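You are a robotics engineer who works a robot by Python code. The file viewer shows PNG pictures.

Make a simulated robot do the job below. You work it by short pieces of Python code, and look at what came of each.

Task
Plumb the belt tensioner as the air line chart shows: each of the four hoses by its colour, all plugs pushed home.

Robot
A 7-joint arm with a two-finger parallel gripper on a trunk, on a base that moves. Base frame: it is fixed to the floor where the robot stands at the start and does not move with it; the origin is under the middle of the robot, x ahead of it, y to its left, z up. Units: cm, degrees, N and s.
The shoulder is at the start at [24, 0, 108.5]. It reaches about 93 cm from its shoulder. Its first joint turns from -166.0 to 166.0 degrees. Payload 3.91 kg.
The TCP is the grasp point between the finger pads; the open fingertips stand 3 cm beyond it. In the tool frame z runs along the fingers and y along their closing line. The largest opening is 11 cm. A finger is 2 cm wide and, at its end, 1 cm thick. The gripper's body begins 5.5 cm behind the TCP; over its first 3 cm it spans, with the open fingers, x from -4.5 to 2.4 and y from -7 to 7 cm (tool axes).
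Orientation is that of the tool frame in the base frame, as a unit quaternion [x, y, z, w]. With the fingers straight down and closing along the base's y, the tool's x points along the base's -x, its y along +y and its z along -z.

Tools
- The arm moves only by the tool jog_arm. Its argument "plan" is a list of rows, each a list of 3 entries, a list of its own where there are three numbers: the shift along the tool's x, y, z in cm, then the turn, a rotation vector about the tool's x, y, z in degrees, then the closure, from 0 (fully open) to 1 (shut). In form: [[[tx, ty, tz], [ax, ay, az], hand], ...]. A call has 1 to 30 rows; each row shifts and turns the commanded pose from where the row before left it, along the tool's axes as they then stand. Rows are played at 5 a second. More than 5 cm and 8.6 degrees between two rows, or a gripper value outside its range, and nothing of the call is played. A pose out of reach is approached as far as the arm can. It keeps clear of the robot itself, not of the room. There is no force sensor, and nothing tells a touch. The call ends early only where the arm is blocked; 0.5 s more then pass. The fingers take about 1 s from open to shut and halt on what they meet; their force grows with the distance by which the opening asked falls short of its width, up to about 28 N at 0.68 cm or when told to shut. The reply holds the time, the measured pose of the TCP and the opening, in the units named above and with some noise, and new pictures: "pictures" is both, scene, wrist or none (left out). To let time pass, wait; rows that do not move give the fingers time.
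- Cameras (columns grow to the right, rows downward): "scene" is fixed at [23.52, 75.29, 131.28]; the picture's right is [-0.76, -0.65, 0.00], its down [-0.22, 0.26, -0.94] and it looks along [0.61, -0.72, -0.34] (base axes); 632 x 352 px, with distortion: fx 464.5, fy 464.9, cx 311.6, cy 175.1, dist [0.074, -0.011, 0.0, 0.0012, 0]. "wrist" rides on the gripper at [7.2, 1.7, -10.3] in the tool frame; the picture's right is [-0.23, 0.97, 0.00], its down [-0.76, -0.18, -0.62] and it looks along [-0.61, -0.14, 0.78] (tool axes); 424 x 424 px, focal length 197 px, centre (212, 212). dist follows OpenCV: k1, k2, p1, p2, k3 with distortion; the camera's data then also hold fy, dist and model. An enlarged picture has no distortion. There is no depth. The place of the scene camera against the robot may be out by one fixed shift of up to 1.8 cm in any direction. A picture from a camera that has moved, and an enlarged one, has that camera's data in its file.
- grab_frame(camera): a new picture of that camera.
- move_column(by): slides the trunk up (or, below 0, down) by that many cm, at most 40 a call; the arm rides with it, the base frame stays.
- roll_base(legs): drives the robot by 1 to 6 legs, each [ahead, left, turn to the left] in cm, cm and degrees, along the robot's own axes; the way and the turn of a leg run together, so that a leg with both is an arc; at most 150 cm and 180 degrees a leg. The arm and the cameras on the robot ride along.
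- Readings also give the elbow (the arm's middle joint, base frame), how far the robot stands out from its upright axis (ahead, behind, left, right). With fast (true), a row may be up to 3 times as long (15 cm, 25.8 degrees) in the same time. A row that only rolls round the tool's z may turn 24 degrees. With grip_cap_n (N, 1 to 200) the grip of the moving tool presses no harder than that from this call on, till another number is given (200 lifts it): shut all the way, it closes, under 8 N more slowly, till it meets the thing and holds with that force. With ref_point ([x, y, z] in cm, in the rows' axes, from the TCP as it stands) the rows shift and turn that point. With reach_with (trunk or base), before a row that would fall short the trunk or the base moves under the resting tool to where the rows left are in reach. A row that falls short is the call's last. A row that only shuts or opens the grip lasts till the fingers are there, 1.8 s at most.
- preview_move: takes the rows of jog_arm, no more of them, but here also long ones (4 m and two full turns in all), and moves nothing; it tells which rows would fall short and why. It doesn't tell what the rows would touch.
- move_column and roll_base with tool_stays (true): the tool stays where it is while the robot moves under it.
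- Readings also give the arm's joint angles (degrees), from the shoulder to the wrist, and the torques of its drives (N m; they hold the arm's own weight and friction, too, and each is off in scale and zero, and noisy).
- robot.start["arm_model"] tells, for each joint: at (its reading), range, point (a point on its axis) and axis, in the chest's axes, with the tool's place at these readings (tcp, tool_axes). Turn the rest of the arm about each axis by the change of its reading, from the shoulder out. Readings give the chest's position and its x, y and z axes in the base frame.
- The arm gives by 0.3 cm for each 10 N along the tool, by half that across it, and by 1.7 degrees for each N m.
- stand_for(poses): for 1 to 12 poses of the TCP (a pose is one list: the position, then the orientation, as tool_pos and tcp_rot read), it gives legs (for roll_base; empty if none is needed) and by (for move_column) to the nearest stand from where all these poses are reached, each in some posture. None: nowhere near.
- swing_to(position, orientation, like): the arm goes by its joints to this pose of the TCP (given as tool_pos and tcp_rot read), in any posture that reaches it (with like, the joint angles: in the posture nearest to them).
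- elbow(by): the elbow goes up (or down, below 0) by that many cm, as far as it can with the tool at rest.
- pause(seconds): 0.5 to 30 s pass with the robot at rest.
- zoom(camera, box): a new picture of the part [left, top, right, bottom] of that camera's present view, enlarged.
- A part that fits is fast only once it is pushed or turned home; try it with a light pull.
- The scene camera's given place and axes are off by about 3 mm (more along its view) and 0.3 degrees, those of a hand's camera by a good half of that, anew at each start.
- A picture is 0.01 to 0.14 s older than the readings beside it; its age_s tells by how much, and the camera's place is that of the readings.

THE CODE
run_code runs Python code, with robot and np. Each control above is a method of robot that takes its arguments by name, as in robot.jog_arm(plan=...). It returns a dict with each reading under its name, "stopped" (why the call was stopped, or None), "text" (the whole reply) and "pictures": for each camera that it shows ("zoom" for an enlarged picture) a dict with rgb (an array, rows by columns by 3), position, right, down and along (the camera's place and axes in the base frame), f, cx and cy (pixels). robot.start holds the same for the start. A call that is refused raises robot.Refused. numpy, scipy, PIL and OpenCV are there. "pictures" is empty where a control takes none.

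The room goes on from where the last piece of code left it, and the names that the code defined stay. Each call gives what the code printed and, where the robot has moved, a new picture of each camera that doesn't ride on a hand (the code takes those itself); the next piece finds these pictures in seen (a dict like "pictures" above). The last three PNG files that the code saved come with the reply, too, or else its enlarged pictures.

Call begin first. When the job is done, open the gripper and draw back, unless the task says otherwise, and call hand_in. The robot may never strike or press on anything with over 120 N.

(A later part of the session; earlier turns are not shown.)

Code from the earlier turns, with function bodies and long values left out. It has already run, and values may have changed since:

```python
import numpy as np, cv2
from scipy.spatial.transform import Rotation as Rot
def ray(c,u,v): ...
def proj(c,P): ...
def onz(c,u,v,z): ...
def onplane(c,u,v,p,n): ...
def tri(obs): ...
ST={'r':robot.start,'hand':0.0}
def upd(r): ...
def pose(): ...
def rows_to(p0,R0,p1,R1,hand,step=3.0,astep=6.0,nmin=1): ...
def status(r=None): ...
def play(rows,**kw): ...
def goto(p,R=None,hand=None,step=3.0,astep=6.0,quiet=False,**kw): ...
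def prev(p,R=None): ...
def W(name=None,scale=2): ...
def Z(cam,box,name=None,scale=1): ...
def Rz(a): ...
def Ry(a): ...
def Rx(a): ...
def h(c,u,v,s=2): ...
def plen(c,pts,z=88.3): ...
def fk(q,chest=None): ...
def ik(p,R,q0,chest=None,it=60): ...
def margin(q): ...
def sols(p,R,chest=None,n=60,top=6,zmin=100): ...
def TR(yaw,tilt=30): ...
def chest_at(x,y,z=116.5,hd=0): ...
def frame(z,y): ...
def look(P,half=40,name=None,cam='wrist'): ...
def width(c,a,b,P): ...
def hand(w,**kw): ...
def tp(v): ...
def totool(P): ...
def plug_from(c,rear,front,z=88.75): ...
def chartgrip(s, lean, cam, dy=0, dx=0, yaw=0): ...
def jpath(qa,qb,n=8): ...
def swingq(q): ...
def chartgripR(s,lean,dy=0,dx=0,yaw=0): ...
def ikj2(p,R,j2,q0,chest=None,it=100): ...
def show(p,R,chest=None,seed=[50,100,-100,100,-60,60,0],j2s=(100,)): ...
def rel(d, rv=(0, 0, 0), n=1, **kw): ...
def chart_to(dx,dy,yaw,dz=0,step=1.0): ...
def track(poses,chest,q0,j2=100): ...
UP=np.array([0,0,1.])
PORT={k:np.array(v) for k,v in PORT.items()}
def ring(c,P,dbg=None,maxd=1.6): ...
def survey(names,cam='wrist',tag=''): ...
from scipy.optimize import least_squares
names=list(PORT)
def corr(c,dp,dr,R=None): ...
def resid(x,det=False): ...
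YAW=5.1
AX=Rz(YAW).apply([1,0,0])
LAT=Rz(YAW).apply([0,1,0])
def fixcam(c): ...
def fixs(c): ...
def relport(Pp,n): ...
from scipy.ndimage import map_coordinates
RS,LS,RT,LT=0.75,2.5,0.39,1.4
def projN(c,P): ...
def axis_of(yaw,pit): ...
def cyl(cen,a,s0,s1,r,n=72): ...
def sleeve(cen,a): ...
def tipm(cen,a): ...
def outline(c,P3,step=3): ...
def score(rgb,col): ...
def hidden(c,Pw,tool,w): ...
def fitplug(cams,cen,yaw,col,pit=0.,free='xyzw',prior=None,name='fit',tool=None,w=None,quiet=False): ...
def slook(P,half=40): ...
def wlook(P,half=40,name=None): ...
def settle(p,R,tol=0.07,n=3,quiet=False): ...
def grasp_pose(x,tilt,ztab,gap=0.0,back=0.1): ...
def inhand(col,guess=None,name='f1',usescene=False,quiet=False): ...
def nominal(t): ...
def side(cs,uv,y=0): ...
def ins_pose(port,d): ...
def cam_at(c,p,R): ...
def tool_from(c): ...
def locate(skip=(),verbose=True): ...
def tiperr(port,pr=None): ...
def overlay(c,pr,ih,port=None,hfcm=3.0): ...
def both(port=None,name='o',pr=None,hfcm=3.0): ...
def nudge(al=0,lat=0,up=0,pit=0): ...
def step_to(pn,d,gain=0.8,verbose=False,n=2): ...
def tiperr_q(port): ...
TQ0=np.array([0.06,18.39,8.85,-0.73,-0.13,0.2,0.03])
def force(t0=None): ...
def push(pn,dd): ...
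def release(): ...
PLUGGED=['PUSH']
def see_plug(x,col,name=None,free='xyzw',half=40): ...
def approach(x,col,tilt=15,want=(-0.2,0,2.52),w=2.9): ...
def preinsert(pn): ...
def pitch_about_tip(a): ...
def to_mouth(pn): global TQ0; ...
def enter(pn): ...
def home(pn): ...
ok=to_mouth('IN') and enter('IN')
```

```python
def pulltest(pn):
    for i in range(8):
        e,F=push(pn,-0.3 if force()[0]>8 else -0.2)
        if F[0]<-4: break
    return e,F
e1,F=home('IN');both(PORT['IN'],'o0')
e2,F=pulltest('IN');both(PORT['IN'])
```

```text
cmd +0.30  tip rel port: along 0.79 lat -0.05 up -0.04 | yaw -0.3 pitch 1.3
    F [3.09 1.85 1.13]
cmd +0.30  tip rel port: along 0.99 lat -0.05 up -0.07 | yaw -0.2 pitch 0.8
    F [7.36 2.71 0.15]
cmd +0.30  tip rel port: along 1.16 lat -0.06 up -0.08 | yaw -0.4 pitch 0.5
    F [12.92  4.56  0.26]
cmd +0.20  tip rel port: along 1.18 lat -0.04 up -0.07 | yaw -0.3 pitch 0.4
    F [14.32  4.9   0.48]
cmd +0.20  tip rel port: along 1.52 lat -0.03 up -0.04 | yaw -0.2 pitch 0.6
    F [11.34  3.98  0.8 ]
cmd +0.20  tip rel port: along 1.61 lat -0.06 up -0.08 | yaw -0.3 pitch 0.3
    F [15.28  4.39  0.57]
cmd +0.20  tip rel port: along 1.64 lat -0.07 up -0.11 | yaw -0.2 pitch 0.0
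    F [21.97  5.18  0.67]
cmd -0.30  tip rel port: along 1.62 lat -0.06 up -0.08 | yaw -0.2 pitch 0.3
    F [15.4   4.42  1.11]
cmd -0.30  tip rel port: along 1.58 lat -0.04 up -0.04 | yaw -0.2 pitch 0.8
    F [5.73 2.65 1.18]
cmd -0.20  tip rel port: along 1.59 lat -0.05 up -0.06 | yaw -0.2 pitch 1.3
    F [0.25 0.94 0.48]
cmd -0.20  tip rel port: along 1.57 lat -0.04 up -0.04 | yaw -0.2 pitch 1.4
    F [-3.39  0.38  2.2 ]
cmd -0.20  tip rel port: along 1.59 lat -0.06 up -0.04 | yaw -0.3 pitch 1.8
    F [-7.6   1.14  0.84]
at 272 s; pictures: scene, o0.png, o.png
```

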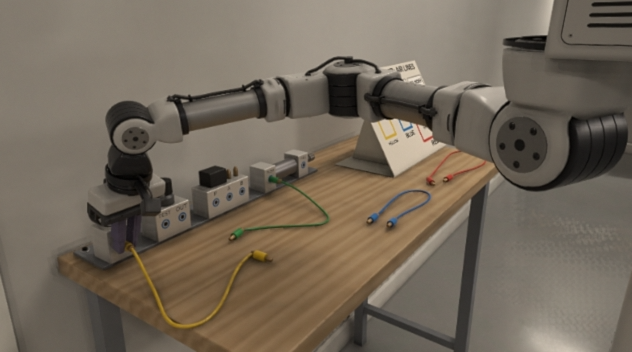

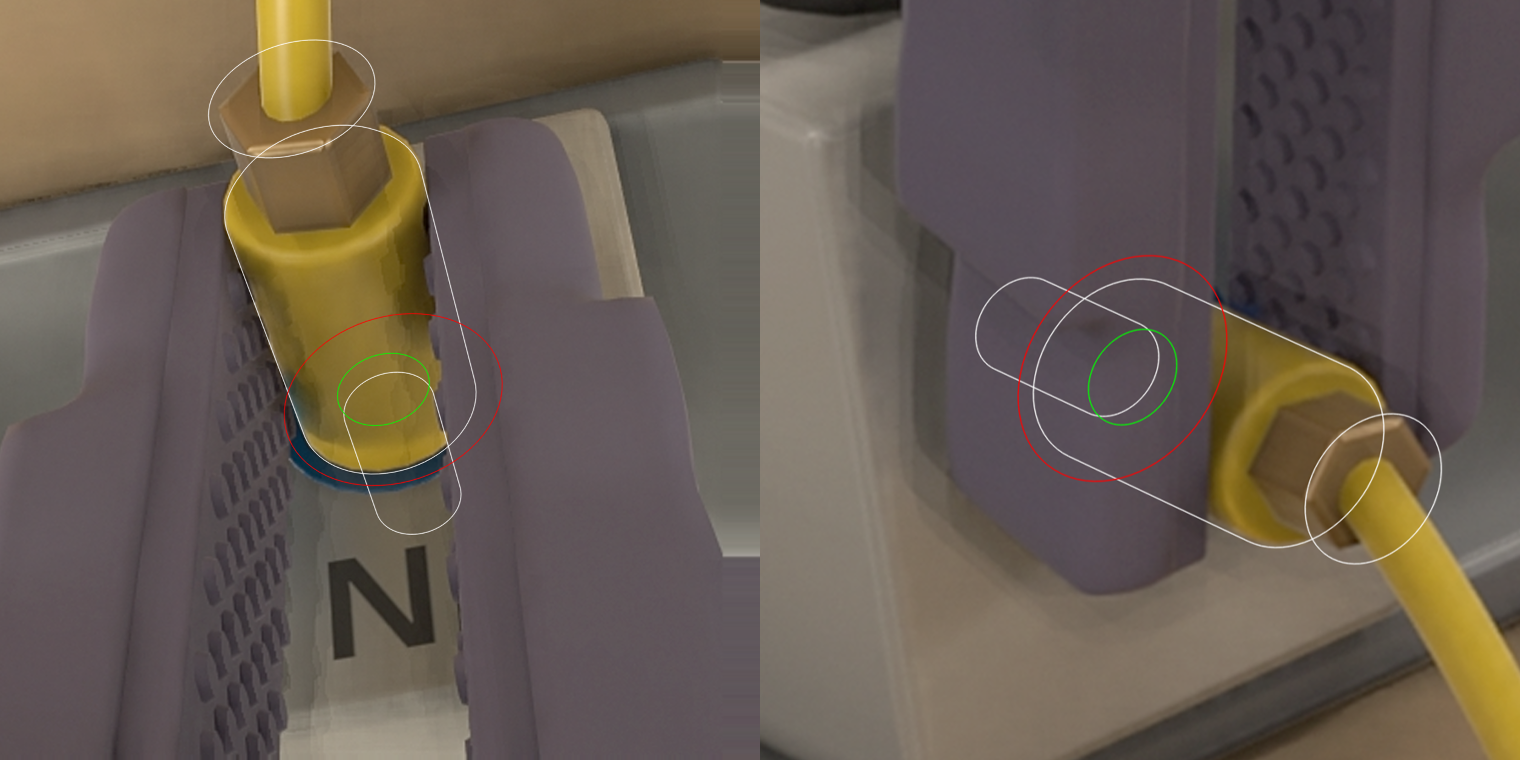

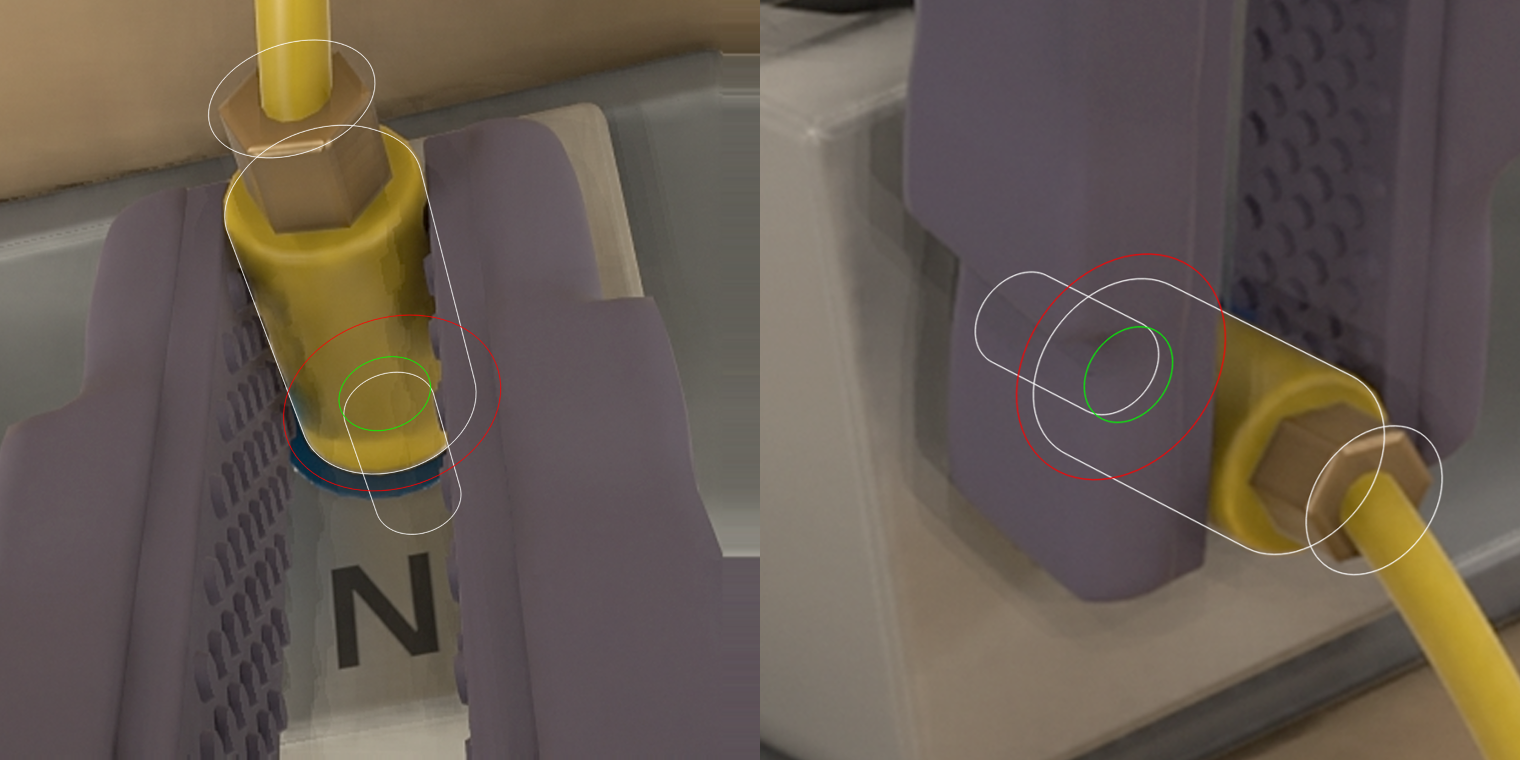

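```python
rel(0.25*AX);release();PLUGGED=['PUSH','IN']
goto([82,22,103],TR(60,10),astep=8)
look(PORT['IN']-1.5*AX,30,'s1',cam='scene')
Wy=fixcam(W('w'))
```

```text
t 275.6 pos [90.83, 40.05, 100.14] q [-0.042, 0.988, 0.004, 0.146] open 2.77 J [24.4, 97.9, -92.8, 95.5, 81.9, -80.2, 68.1] elb [69.83, 6.74, 121.67] stopped None
t 277.5 pos [82.13, 22.04, 103.06] q [-0.5, 0.862, 0.044, 0.072] open 2.77 J [56.7, 95.6, -83.5, 114.1, 98.2, -83.9, -1.7] elb [58.6, -9.78, 120.84] stopped None
at 277 s; pictures: scene, s1.png, w.png
```

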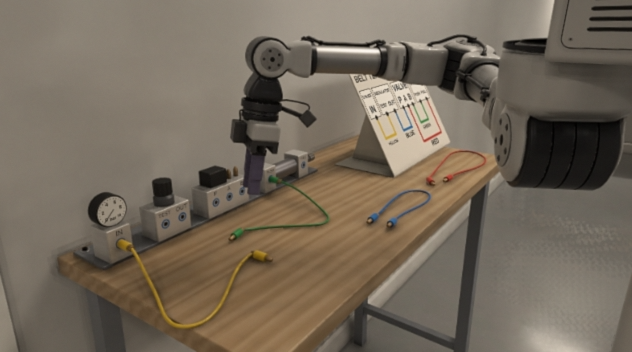

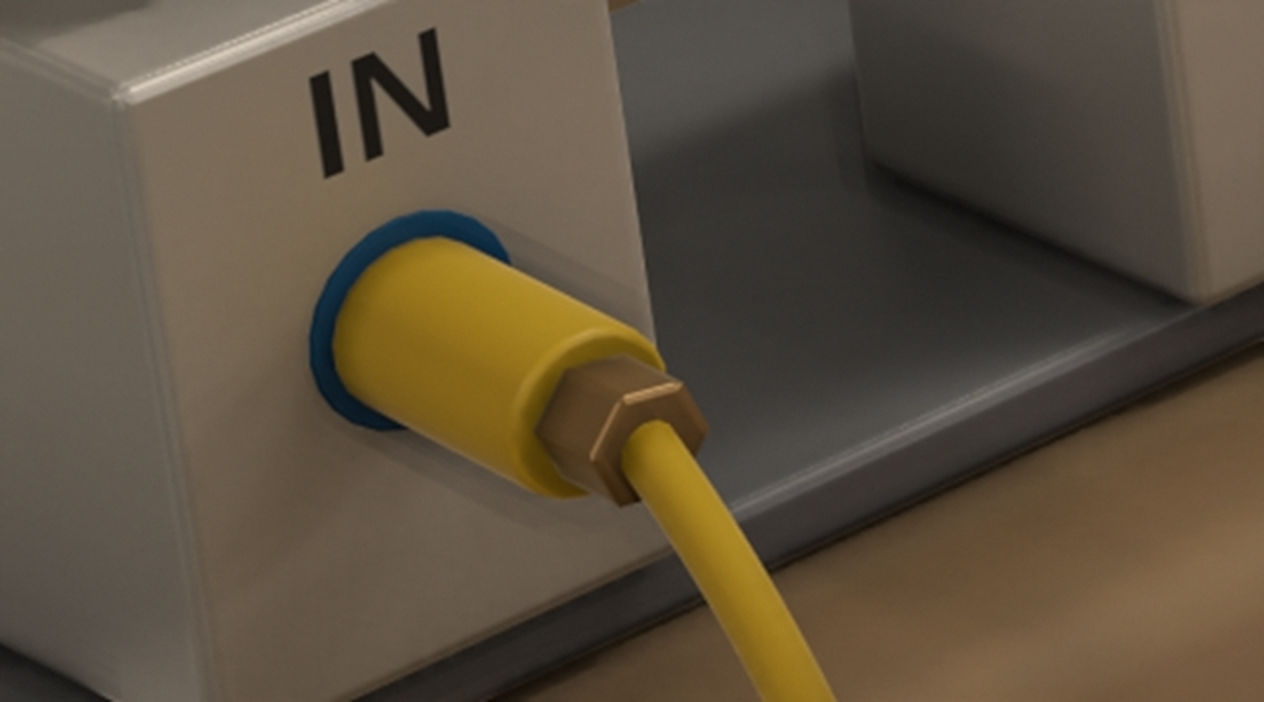

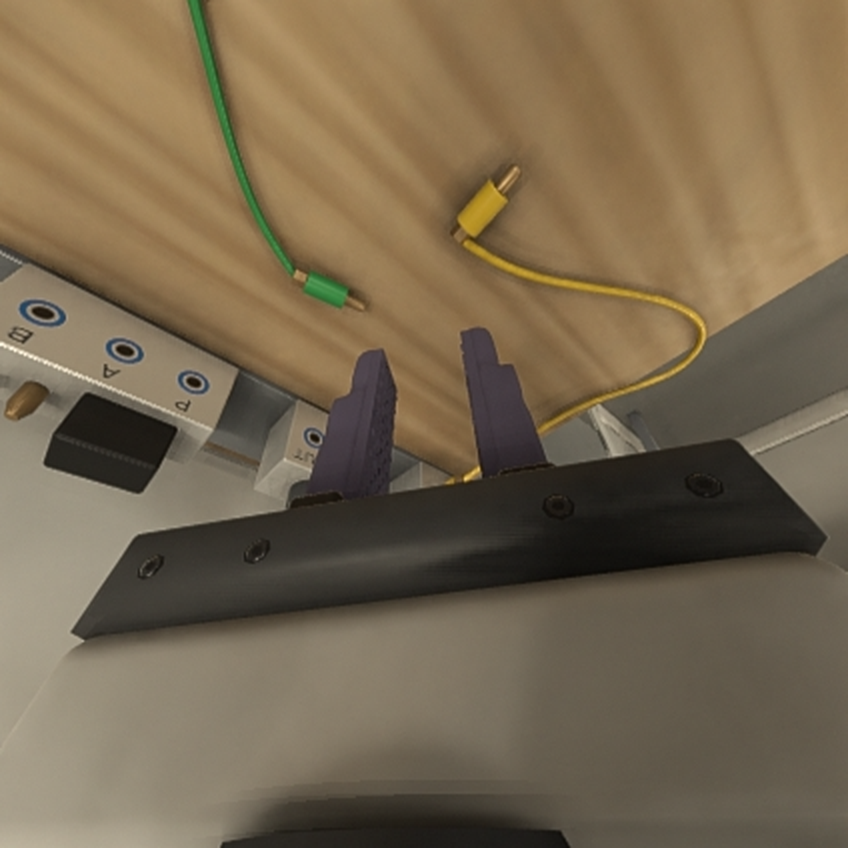

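```python
c,yw=plug_from(Wy,(308,283),(345,297),88.8)
cy1,ywy1=plug_from(Wy,(467,225),(498,192),88.8)
G2=fitplug([wlook(c,35)],c,yw,'g',free='xyw',name=None)
G2=approach(G2,'g')
look(G2[:3],40,'s1',cam='scene');
```

```text
rear [89.45 19.61 88.8 ] front [88.56 21.84 88.8 ] len 2.40 yaw 111.7
rear [80.01 23.86 88.8 ] front [77.71 23.69 88.8 ] len 2.31 yaw -175.7
plug centre [89.04 20.72 88.8 ] yaw 107.5 pitch 0.0 n 126 med res 0.002
plug [ 88.92  21.09  88.77 107.68] in tool [0.25 0.01 5.8 ] to go [-0.11  0.41 -3.28] dyaw 0.2
plug [ 88.74  21.15  88.66 107.5 ] in tool [ 0.08 -0.03  3.39] to go [ 0.04 -0.03 -0.91] dyaw -0.4
plug [ 88.91  21.05  88.66 107.42] in tool [-0.16 -0.02  2.71] to go [ 0.02  0.02 -0.2 ] dyaw 0.0
plug [ 88.74  21.08  88.71 107.39] in tool [-0.19 -0.02  2.62] to go [ 0.02  0.02 -0.1 ] dyaw -0.0
plug [ 88.74  21.07  88.72 107.38] in tool [-0.19 -0.02  2.6 ] to go [ 0.02  0.02 -0.08] dyaw -0.0
expected in hand [-0.18  0.    2.58] tilt 15.0
t 286.6 pos [88.99, 20.25, 91.18] q [0.799, -0.587, -0.105, -0.078] open 2.8 J [49.6, 82.1, -91.1, 91.8, 95.7, -82.7, -65.6] elb [61.82, -6.41, 111.85] stopped None
at 287 s; pictures: scene, f1.png, s1.png
```

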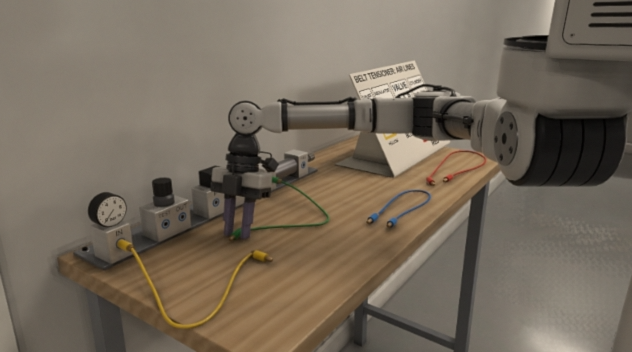

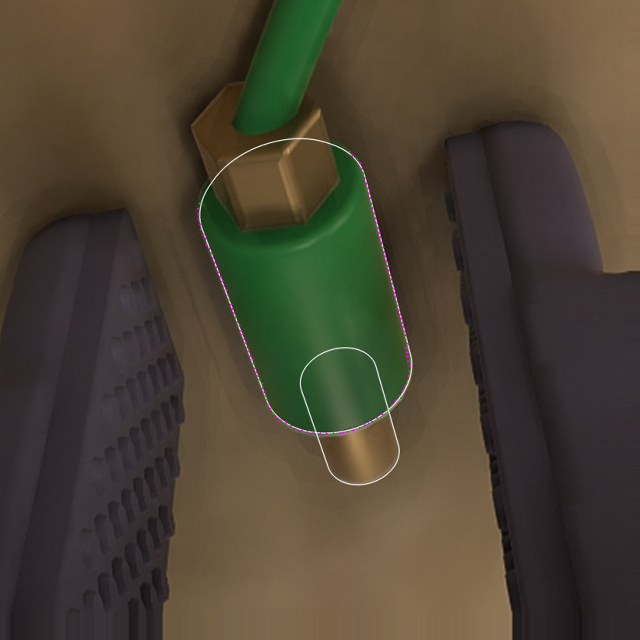

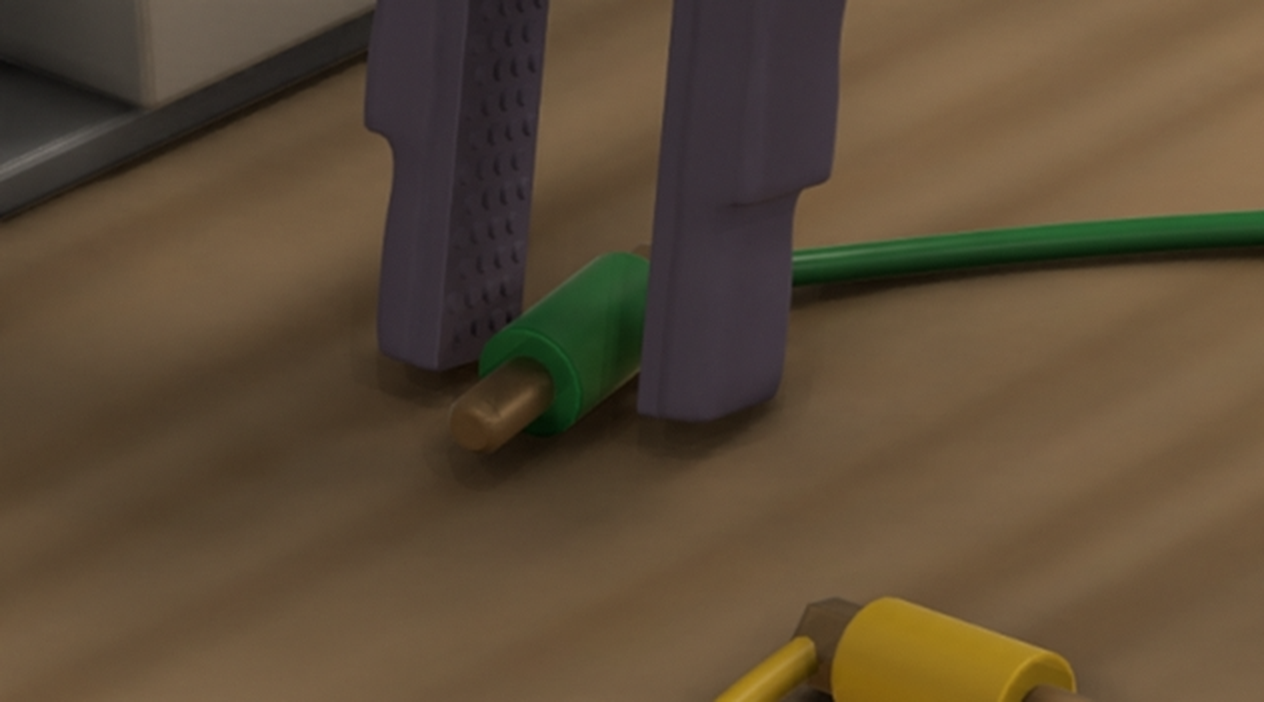

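```python
status(hand(0))
status(rel([0,0,3],n=2))
goto([90,15,95],TR(45,15),step=1.5)
goto([91,10,94.8],TR(YAW,15),step=1.5)
preinsert('B')
```

```text
t 287.4 pos [89.17, 20.18, 91.16] q [0.799, -0.587, -0.105, -0.076] open 1.39 J [49.5, 82.1, -91.1, 91.6, 95.7, -82.8, -65.6] elb [61.89, -6.86, 111.95] stopped None
t 288.3 pos [89.0, 20.32, 94.06] q [0.799, -0.587, -0.105, -0.077] open 1.39 J [49.7, 83.8, -88.5, 92.4, 97.4, -85.2, -64.6] elb [61.82, -6.76, 113.3] stopped None
t 291.0 pos [90.2, 15.09, 94.87] q [-0.378, 0.916, 0.05, 0.121] open 1.39 J [58.9, 86.3, -90.3, 101.7, 86.7, -75.4, -1.6] elb [57.75, -10.91, 114.7] stopped None
t 292.8 pos [90.96, 9.81, 94.81] q [-0.043, 0.991, 0.007, 0.13] open 1.39 J [61.7, 88.0, -91.7, 102.4, 78.8, -76.6, 37.4] elb [56.42, -11.55, 115.83] stopped None
t 294.5 pos [94.17, 9.48, 94.7] q [-0.046, 0.991, 0.008, 0.128] open 1.39 J [57.6, 87.8, -91.7, 94.9, 79.7, -76.0, 33.8] elb [58.39, -10.26, 115.25] stopped None
rings [('A', np.float64(0.93)), ('P', np.float64(0.931))] res [ 0.    0.01 -0.   -0.01] vis-read [-0.03 -0.03 -0.15]
  tip rel port: along -1.69 lat -0.03 up 0.00 | yaw 0.1 pitch -0.1
aim -1.10  tip rel port: along -0.99 lat 0.02 up -0.04 | yaw 0.1 pitch -0.3
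at 296 s; pictures: scene, o.png
```

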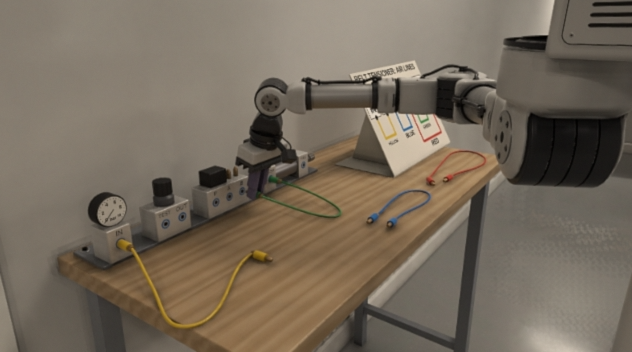

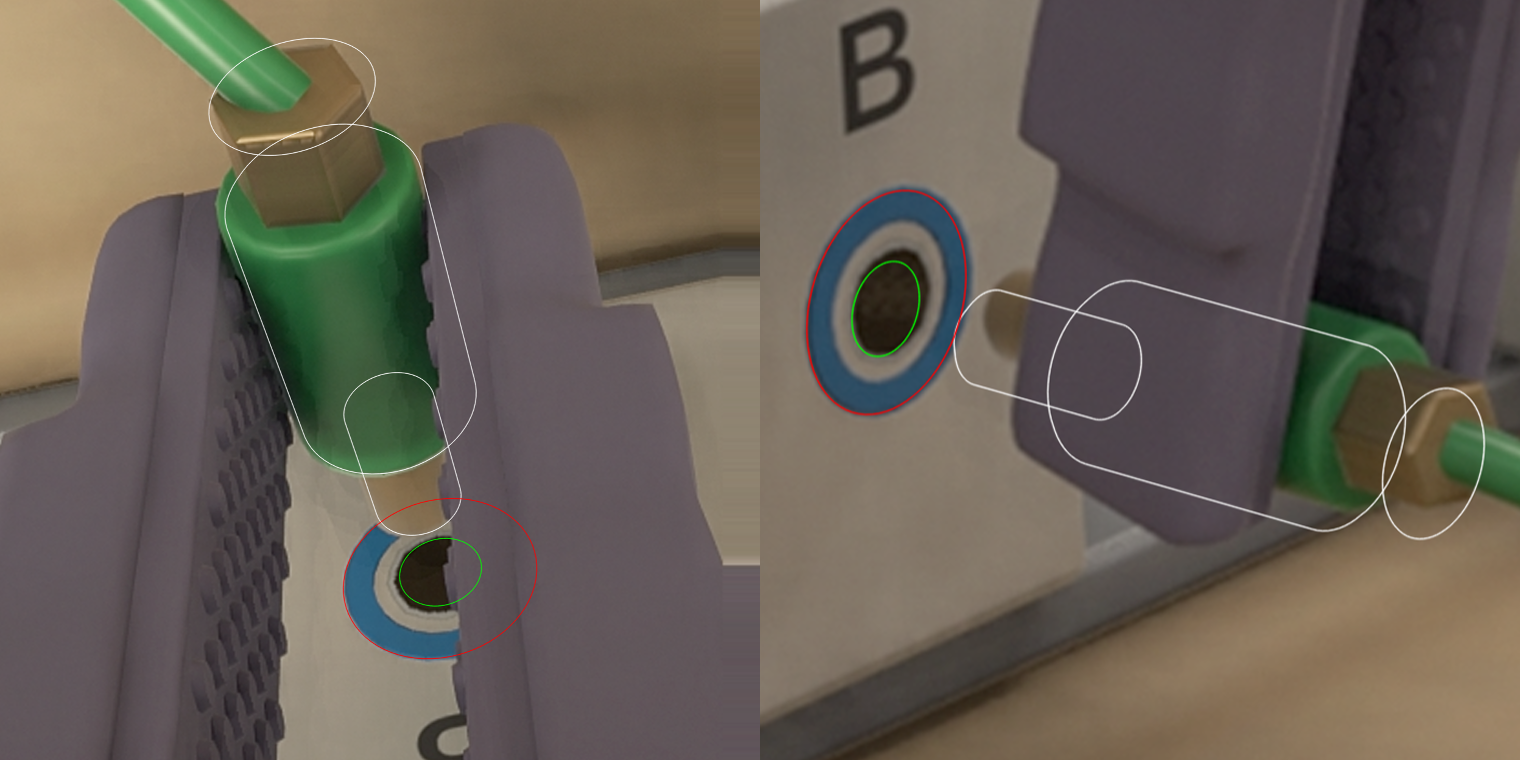

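```python
def ring2(c,P,rad=0.936):
    im=cv2.GaussianBlur(c['rgb'].astype(np.float32),(0,0),0.6);cen=np.zeros(2)
    for rng_ in (0.3,0.12):
        pts=[]
        for t in np.linspace(0,2*np.pi,120,endpoint=False):
            rr=np.arange(rad-rng_-0.1,rad+rng_+0.1,0.01);d=np.array([np.cos(t),np.sin(t)]);xy=cen+np.outer(rr,d)
            uv=projN(c,P+np.outer(xy[:,0],LAT)+np.outer(xy[:,1],UP))
            if uv.min()<1 or uv[:,0].max()>im.shape[1]-2 or uv[:,1].max()>im.shape[0]-2: continue
            pr=np.stack([map_coordinates(im[...,k],[uv[:,1],uv[:,0]],order=1) for k in range(3)],-1);b=(pr[:,2]-pr[:,0])/(pr.sum(1)+10)
            cr=np.where((b[:-1]>0.1)&(b[1:]<=0.1))[0]
            if len(cr)==0: continue
            k=cr[-1]
            if k<7 or k+9>=len(rr): continue
            i_,o_=pr[k-6],pr[k+9];so=o_.sum()
            # outside must be the block's grey face, not a finger, a plug or a hose
            if not(b[k-6]>0.2 and -0.13<b[k+9]<-0.005 and abs((o_[1]-(o_[0]+o_[2])/2)/so)<0.02 and o_[0]>i_[0]+25): continue
            if b[k-6]<0.2: continue
            m=(b[k-6]+b[k+9])/2;kk=np.where((b[k-6:k+9]>m)&(b[k-5:k+10]<=m))[0]
            if len(kk)==0: continue
            j=k-6+kk[-1];f=(b[j]-m)/(b[j]-b[j+1]);pts.append(xy[j]+f*0.01*d)
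        if len(pts)<25: return None
        pts=np.array(pts);so=least_squares(lambda x:np.linalg.norm(pts-x,axis=1)-rad,cen,loss='cauchy',f_scale=0.015);cen=so.x
    d=(pts-cen);d/=np.linalg.norm(d,axis=1)[:,None]
    if np.linalg.eigvalsh(d.T@d)[0]<8: return None
    Pc=P+cen[0]*LAT+cen[1]*UP
    return proj(c,Pc),len(pts),np.median(np.abs(so.fun)),Pc
def locate(skip=(),verbose=True):
    c0=fixcam(W());p0,R0=tool_from(c0);pr,Rr=pose();p0=(p0+pr)/2;ob=[];cand=[]
    for n in names:
        u,v=proj(c0,PORT[n])
        if 10<u<414 and 14<v<275: cand.append((np.linalg.norm(PORT[n]-pr),n,u,v))
    for _,n,u,v in sorted(cand)[:6]:
        hf=35;u=np.clip(u,hf,424-hf);v=np.clip(v,hf,424-hf);c=cam_at(Z('wrist',[u-hf,v-hf,u+hf,v+hf]),p0,R0)
        b=None if n in skip else ring(c,PORT[n],maxd=0.8)
        if b is not None and b[2]<0.02: ob.append((n,c,b[0],0.015,'full'));continue
        b=ring2(c,PORT[n])
        if b is not None and b[2]<0.015: ob.append((n,c,b[0],0.025,b[1]))
    def res(x):
        R=Rot.from_rotvec(np.radians(x[3:]))*R0;p=p0+x[:3];r=list(x[:3]/0.12)+list(x[3:]/0.12)
        for n,c,uv,sg,_ in ob:
            cc=cam_at(c,p,R);r+=list((proj(cc,PORT[n])-uv)*((PORT[n]-cc['position'])@cc['along'])/c['f']/sg)
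        return np.array(r)
    so=least_squares(res,np.zeros(6),loss='soft_l1',f_scale=2);p,R=p0+so.x[:3],Rot.from_rotvec(np.radians(so.x[3:]))*R0
    if verbose: print('rings',[(o[0],o[4]) for o in ob],'res/sigma',so.fun[6:].round(1),'vis-read',p-pr)
    ST['vis']=(p,R);return p,R
locate(skip=['B']+PLUGGED);tiperr(PORT['B']);cw,cs=both(PORT['B']);W('w');
```

```text
rings [('B', 47), ('A', 'full'), ('P', 'full')] res/sigma [-0.6  0.3  0.6  0.2 -0.2 -0.5] vis-read [-0.19 -0.08 -0.03]
  tip rel port: along -1.03 lat -0.00 up -0.01 | yaw 0.1 pitch -0.3
at 296 s; pictures: o.png, w.png
```

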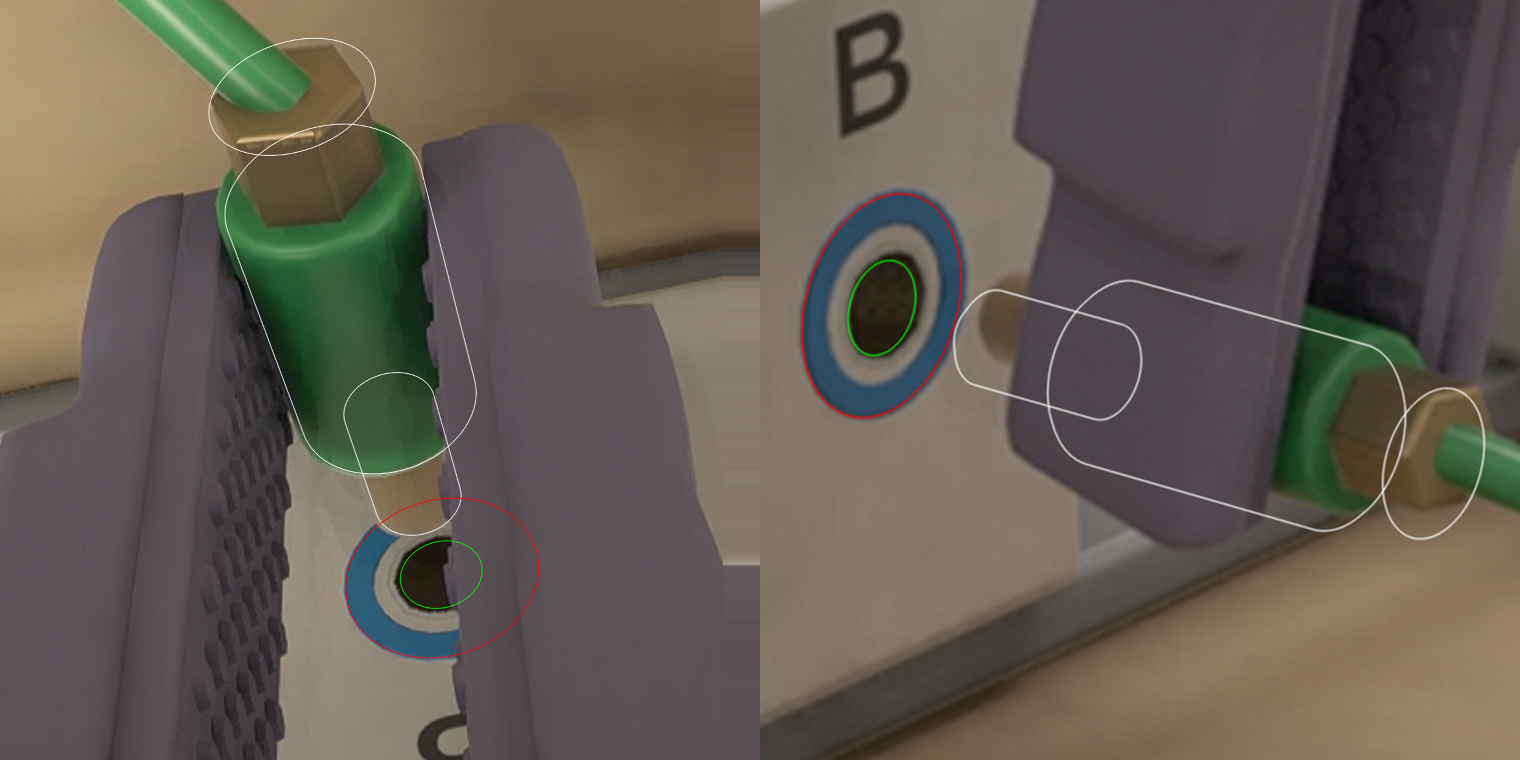

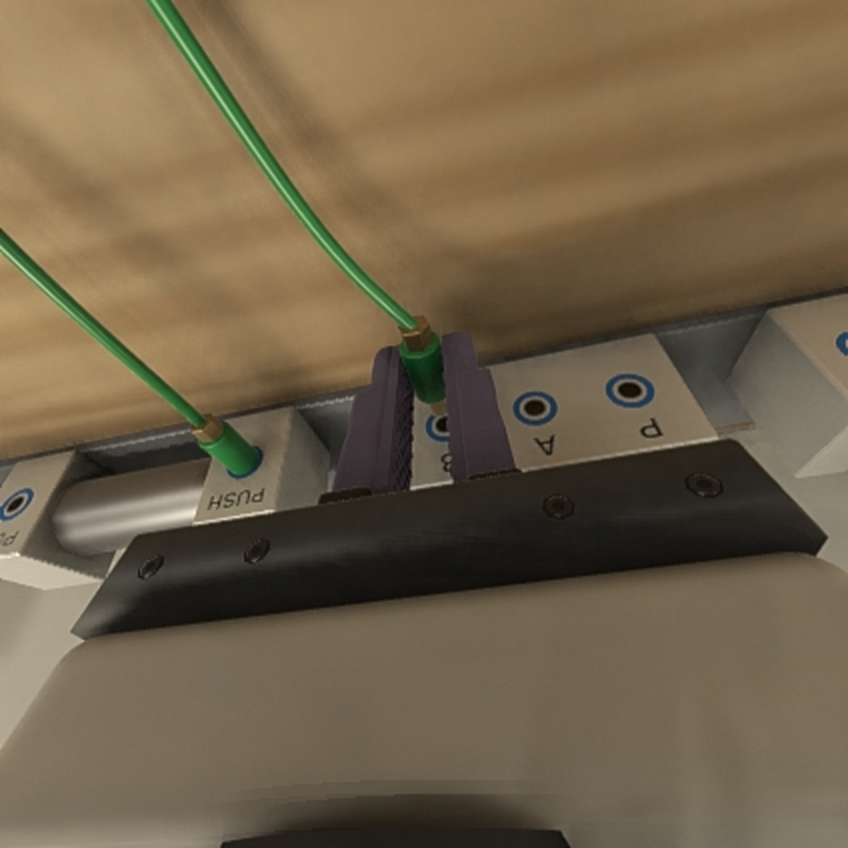

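```python
nudge(-0.25,-0.02,0.23);print(ST['ih'])
ok=to_mouth('B');print(ok);cw,cs=both(PORT['B'])
```

```text
(array([ 0.01, -0.02,  2.3 ]), array([-0.97,  0.  ,  0.26]))
  tip rel port: along -1.28 lat -0.02 up 0.22 | yaw 0.1 pitch -0.3
aim -0.80  tip rel port: along -0.88 lat -0.10 up -0.02 | yaw 0.1 pitch -0.2
aim -0.50  tip rel port: along -0.45 lat -0.02 up 0.04 | yaw 0.2 pitch -0.1
aim -0.25  tip rel port: along -0.28 lat -0.02 up 0.04 | yaw 0.1 pitch -0.1
True
at 300 s; pictures: scene, o.png
```

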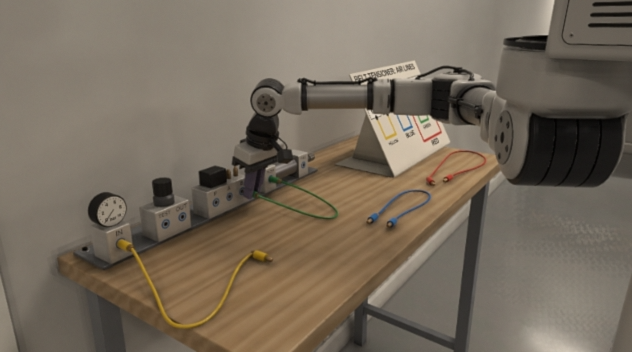

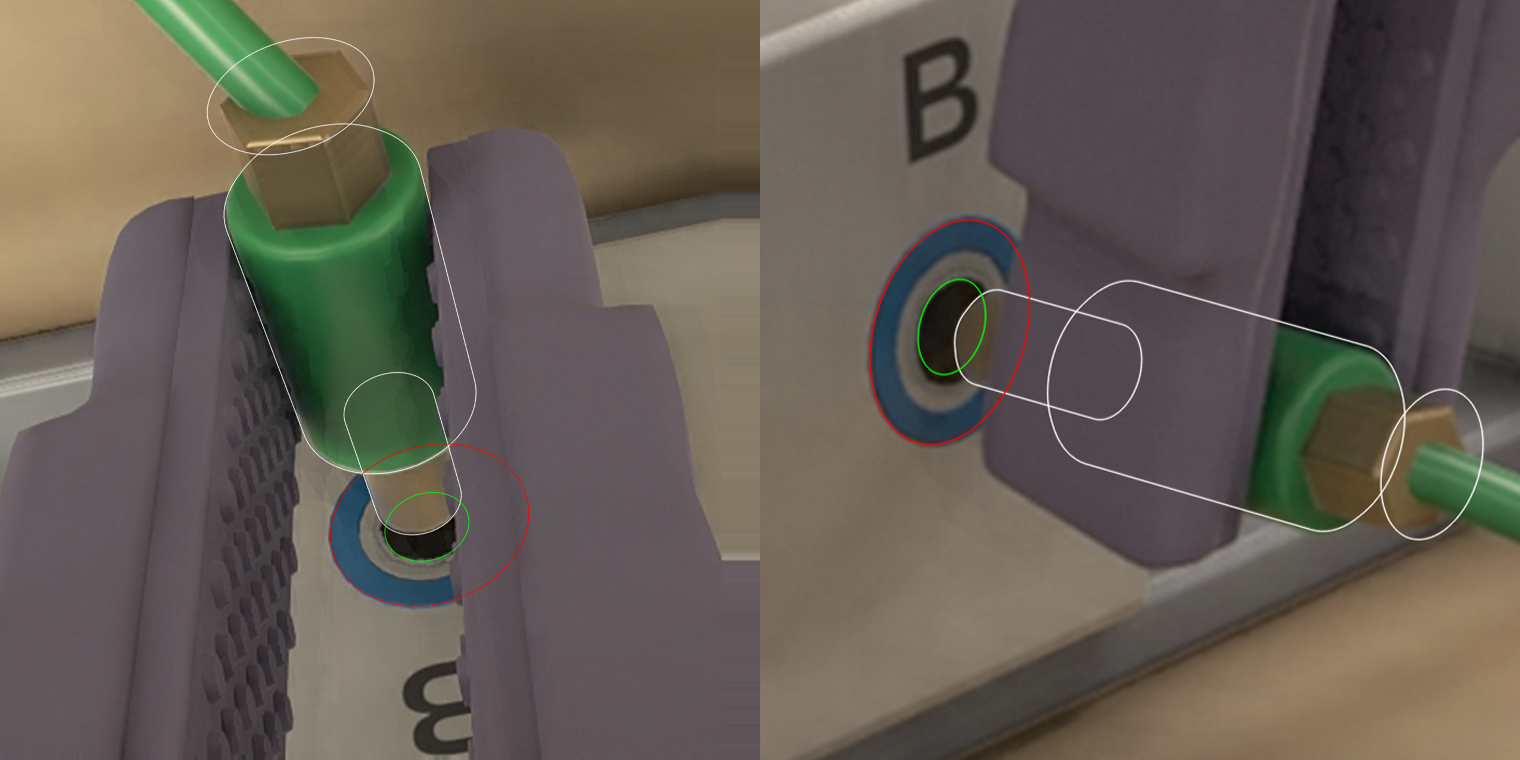

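```python
if enter('B'):
    e1,F=home('B');both(PORT['B'],'o0')
    e2,F=pulltest('B')
both(PORT['B']);
```

```text
aim 0.10  tip rel port: along 0.14 lat 0.07 up -0.03 | yaw 0.1 pitch -0.3
    F [-0.05 -0.02 -0.2 ]
aim 0.40  tip rel port: along 0.31 lat -0.00 up 0.00 | yaw 0.1 pitch -0.3
    F [ 2.22 -0.24  0.09]
aim 0.70  tip rel port: along 0.71 lat 0.00 up -0.02 | yaw 0.2 pitch -0.2
    F [ 3.77 -0.72 -1.37]
cmd +0.30  tip rel port: along 0.82 lat 0.00 up -0.01 | yaw 0.1 pitch -0.4
    F [ 7.59  0.01 -1.37]
cmd +0.30  tip rel port: along 0.95 lat -0.00 up -0.00 | yaw 0.1 pitch -0.9
    F [13.14  0.19 -1.13]
cmd +0.30  tip rel port: along 1.37 lat 0.01 up -0.03 | yaw 0.3 pitch -0.9
    F [11.68 -1.2   1.07]
cmd +0.20  tip rel port: along 1.44 lat 0.01 up -0.03 | yaw 0.2 pitch -0.9
    F [13.47  0.25 -0.51]
cmd +0.20  tip rel port: along 1.44 lat 0.01 up -0.03 | yaw 0.2 pitch -1.3
    F [19.47  0.13  1.14]
cmd +0.20  tip rel port: along 1.45 lat 0.02 up -0.02 | yaw 0.2 pitch -1.6
    F [25.54  0.73  1.18]
cmd -0.30  tip rel port: along 1.44 lat 0.01 up -0.04 | yaw 0.1 pitch -1.2
    F [19.36  0.08 -0.7 ]
cmd -0.30  tip rel port: along 1.45 lat 0.02 up -0.03 | yaw 0.1 pitch -0.9
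    F [11.06 -0.05 -0.89]
cmd -0.30  tip rel port: along 1.43 lat 0.01 up -0.02 | yaw 0.1 pitch -0.4
    F [ 0.62 -0.71  0.43]
cmd -0.20  tip rel port: along 1.43 lat 0.02 up -0.02 | yaw 0.1 pitch 0.5
    F [-6.02 -0.37  0.36]
at 315 s; pictures: scene, o0.png, o.png
```

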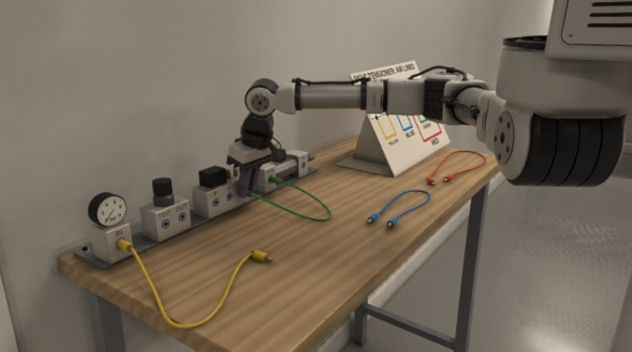

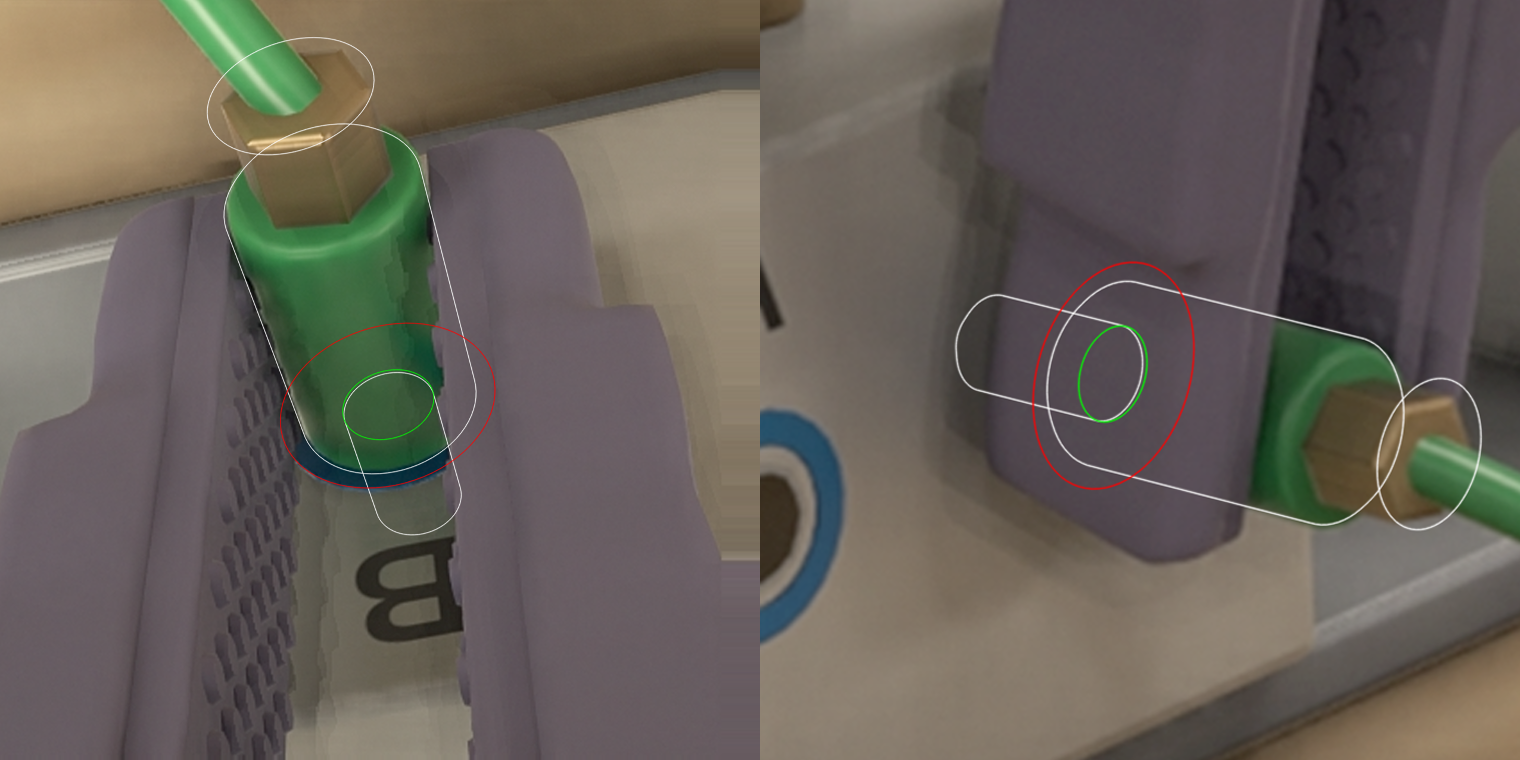

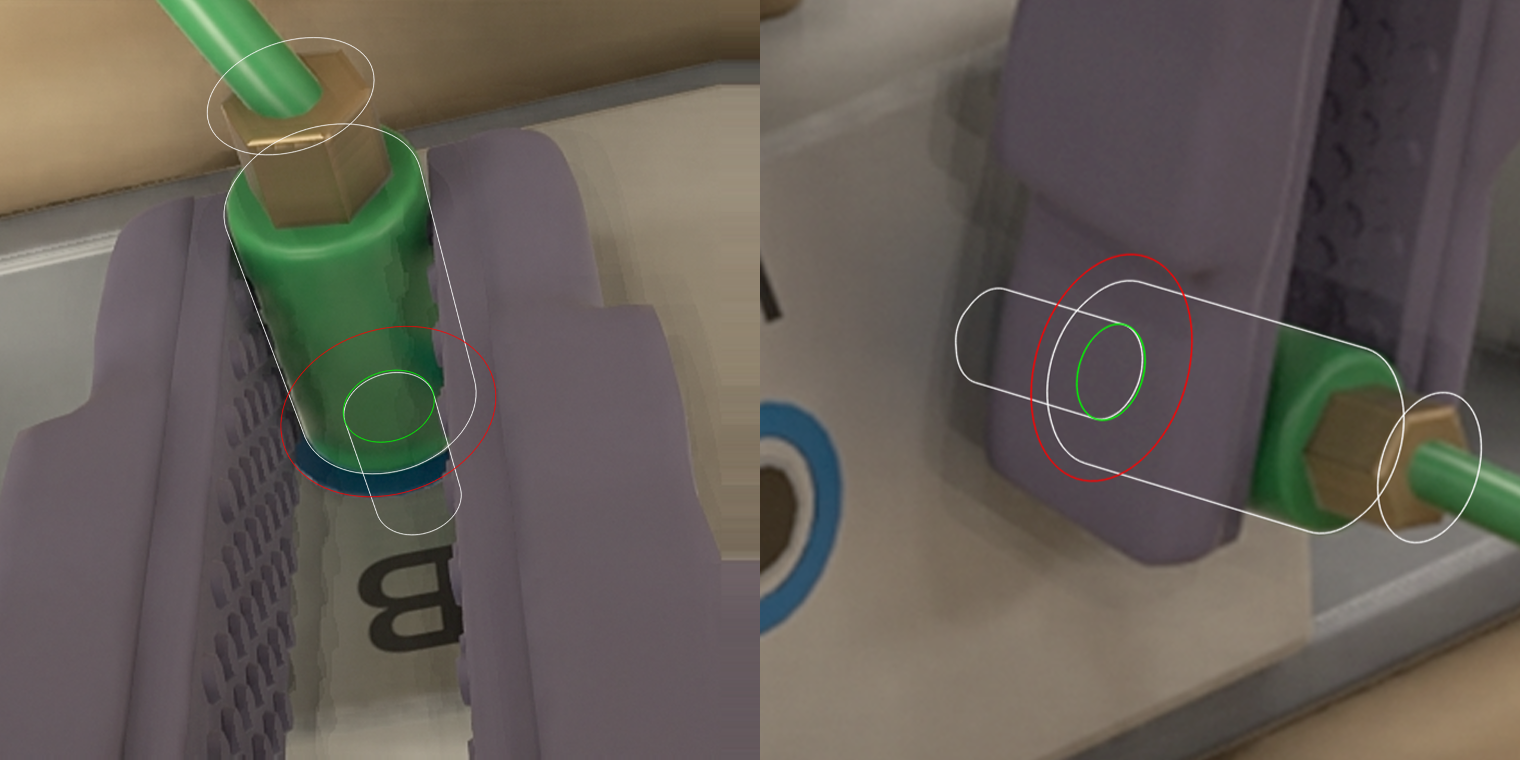

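```python
rel(0.12*AX);release();PLUGGED=['PUSH','IN','B']
ch=(np.array(ST['r']['chest position']),np.array(ST['r']['chest axes']).T)
track([(pose()[0],pose()[1]),([84,20,102],TR(90,10)),([80,24,100],TR(184,10)),([79.7,24,91.2],TR(184,15))],ch,ST['r']['joint angles'],j2=92)
goto([86,18,103],TR(90,10),astep=8)
look(PORT['B']-1.5*AX,30,'s1',cam='scene')
r=prev([80,24,99],TR(184,12))
if 'every row' in r['text']:
    goto([80,24,99],TR(184,12),astep=8)
Zy=wlook(cy1,45,'z')
```

```text
t 317.7 pos [93.63, 9.35, 100.17] q [-0.045, 0.99, 0.006, 0.13] open 2.78 J [58.2, 92.1, -87.1, 96.0, 84.1, -80.1, 33.7] elb [57.95, -10.73, 118.13] stopped None
    [ 94.   9. 100.] m32 [ 58.  92. -87.  96.  84. -80.  34.] elbow [ 58. -11. 118.]
    [ 84.  20. 102.] m27 [ 56.  92. -83. 107. 100. -88. -38.] elbow [ 59. -10. 118.]
    [ 80.  24. 100.] m17 [  47.   92.  -86.  107.  101.  -98. -122.] elbow [ 63.  -6. 118.]
    [80. 24. 91.] m27 [  44.   92. -100.  104.  102.  -88. -125.] elbow [ 64.  -5. 117.]
t 320.3 pos [85.99, 18.07, 103.22] q [-0.704, 0.705, 0.064, 0.061] open 2.78 J [55.3, 91.5, -81.7, 102.1, 100.2, -90.4, -41.8] elb [59.47, -9.56, 118.4] stopped None
every row is in reach
t 323.2 pos [79.9, 24.05, 98.83] q [0.994, 0.036, -0.101, 0.004] open 2.78 J [46.3, 90.4, -87.4, 106.7, 100.8, -98.6, -122.2] elb [63.65, -5.46, 117.31] stopped None
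at 323 s; pictures: scene, s1.png, z.png
```

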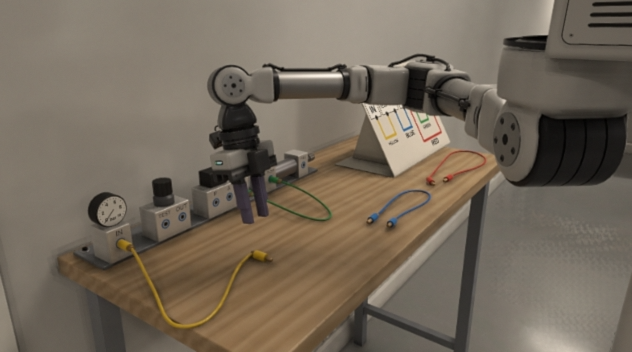

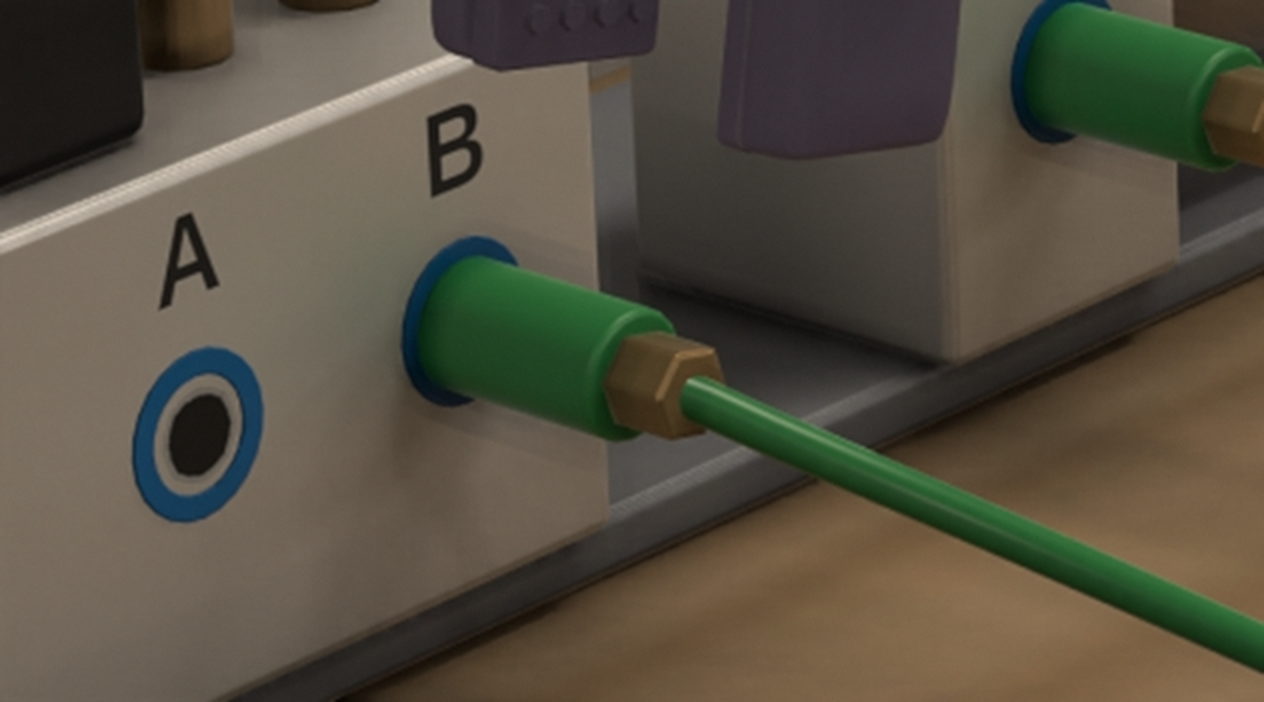

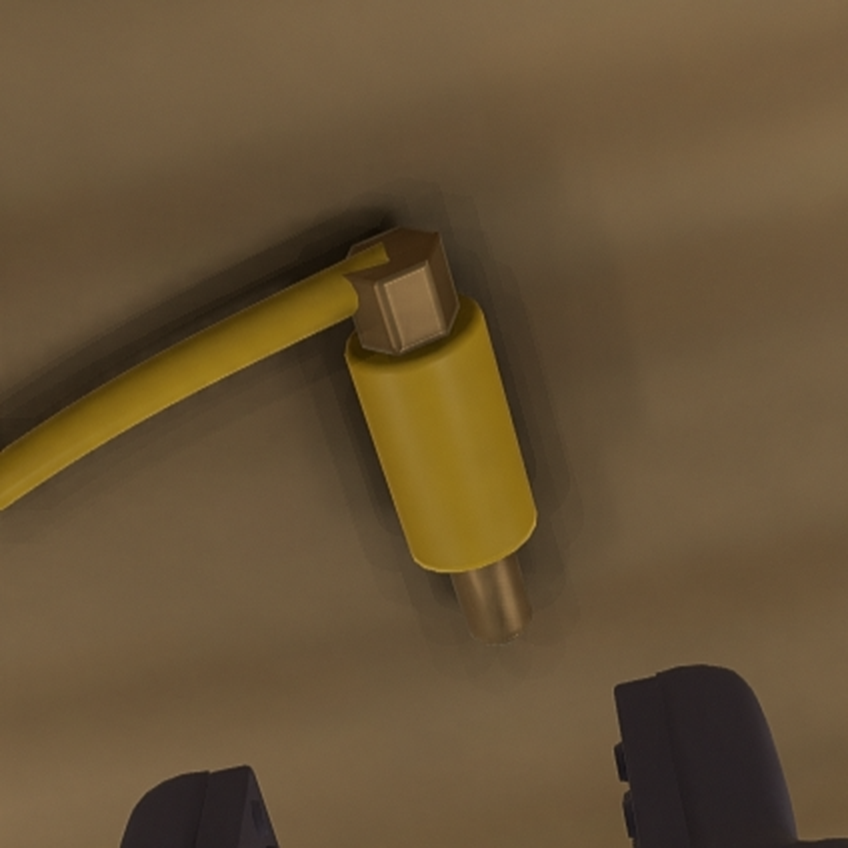

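```python
c,yw=plug_from(Zy,(412,330),(474,540),88.75)
Y1=approach(np.r_[c,yw,0],'y',want=(0.15,0,2.45),w=2.4)
look(Y1[:3],40,'s1',cam='scene');
```

```text
rear [80.01 23.9  88.75] front [77.44 23.62 88.75] len 2.58 yaw -173.7
plug [  78.73   23.88   88.81 -173.46] in tool [ 1.04 -0.12  5.19] to go [ 0.12  0.14 -2.87] dyaw 0.3
plug [  78.49   23.84   88.7  -173.46] in tool [0.11 0.1  3.72] to go [-0.36 -0.14 -1.21] dyaw 0.3
plug [  78.37   24.04   88.57 -173.3 ] in tool [ 0.11 -0.12  2.82] to go [-0.15  0.11 -0.34] dyaw -0.2
plug [  78.33   23.83   88.52 -173.23] in tool [ 0.14 -0.11  2.66] to go [-0.08  0.1  -0.2 ] dyaw -0.1
plug [  78.42   23.84   88.6  -173.12] in tool [ 0.21 -0.09  2.56] to go [ 0.02  0.1  -0.12] dyaw 0.1
expected in hand [0.17 0.   2.62] tilt 15.1
t 332.0 pos [78.9, 23.8, 91.13] q [0.99, 0.06, -0.131, 0.009] open 2.39 J [45.8, 84.8, -94.5, 105.4, 95.9, -96.1, -126.0] elb [63.54, -5.07, 113.2] stopped None
at 332 s; pictures: scene, f1.png, s1.png
```

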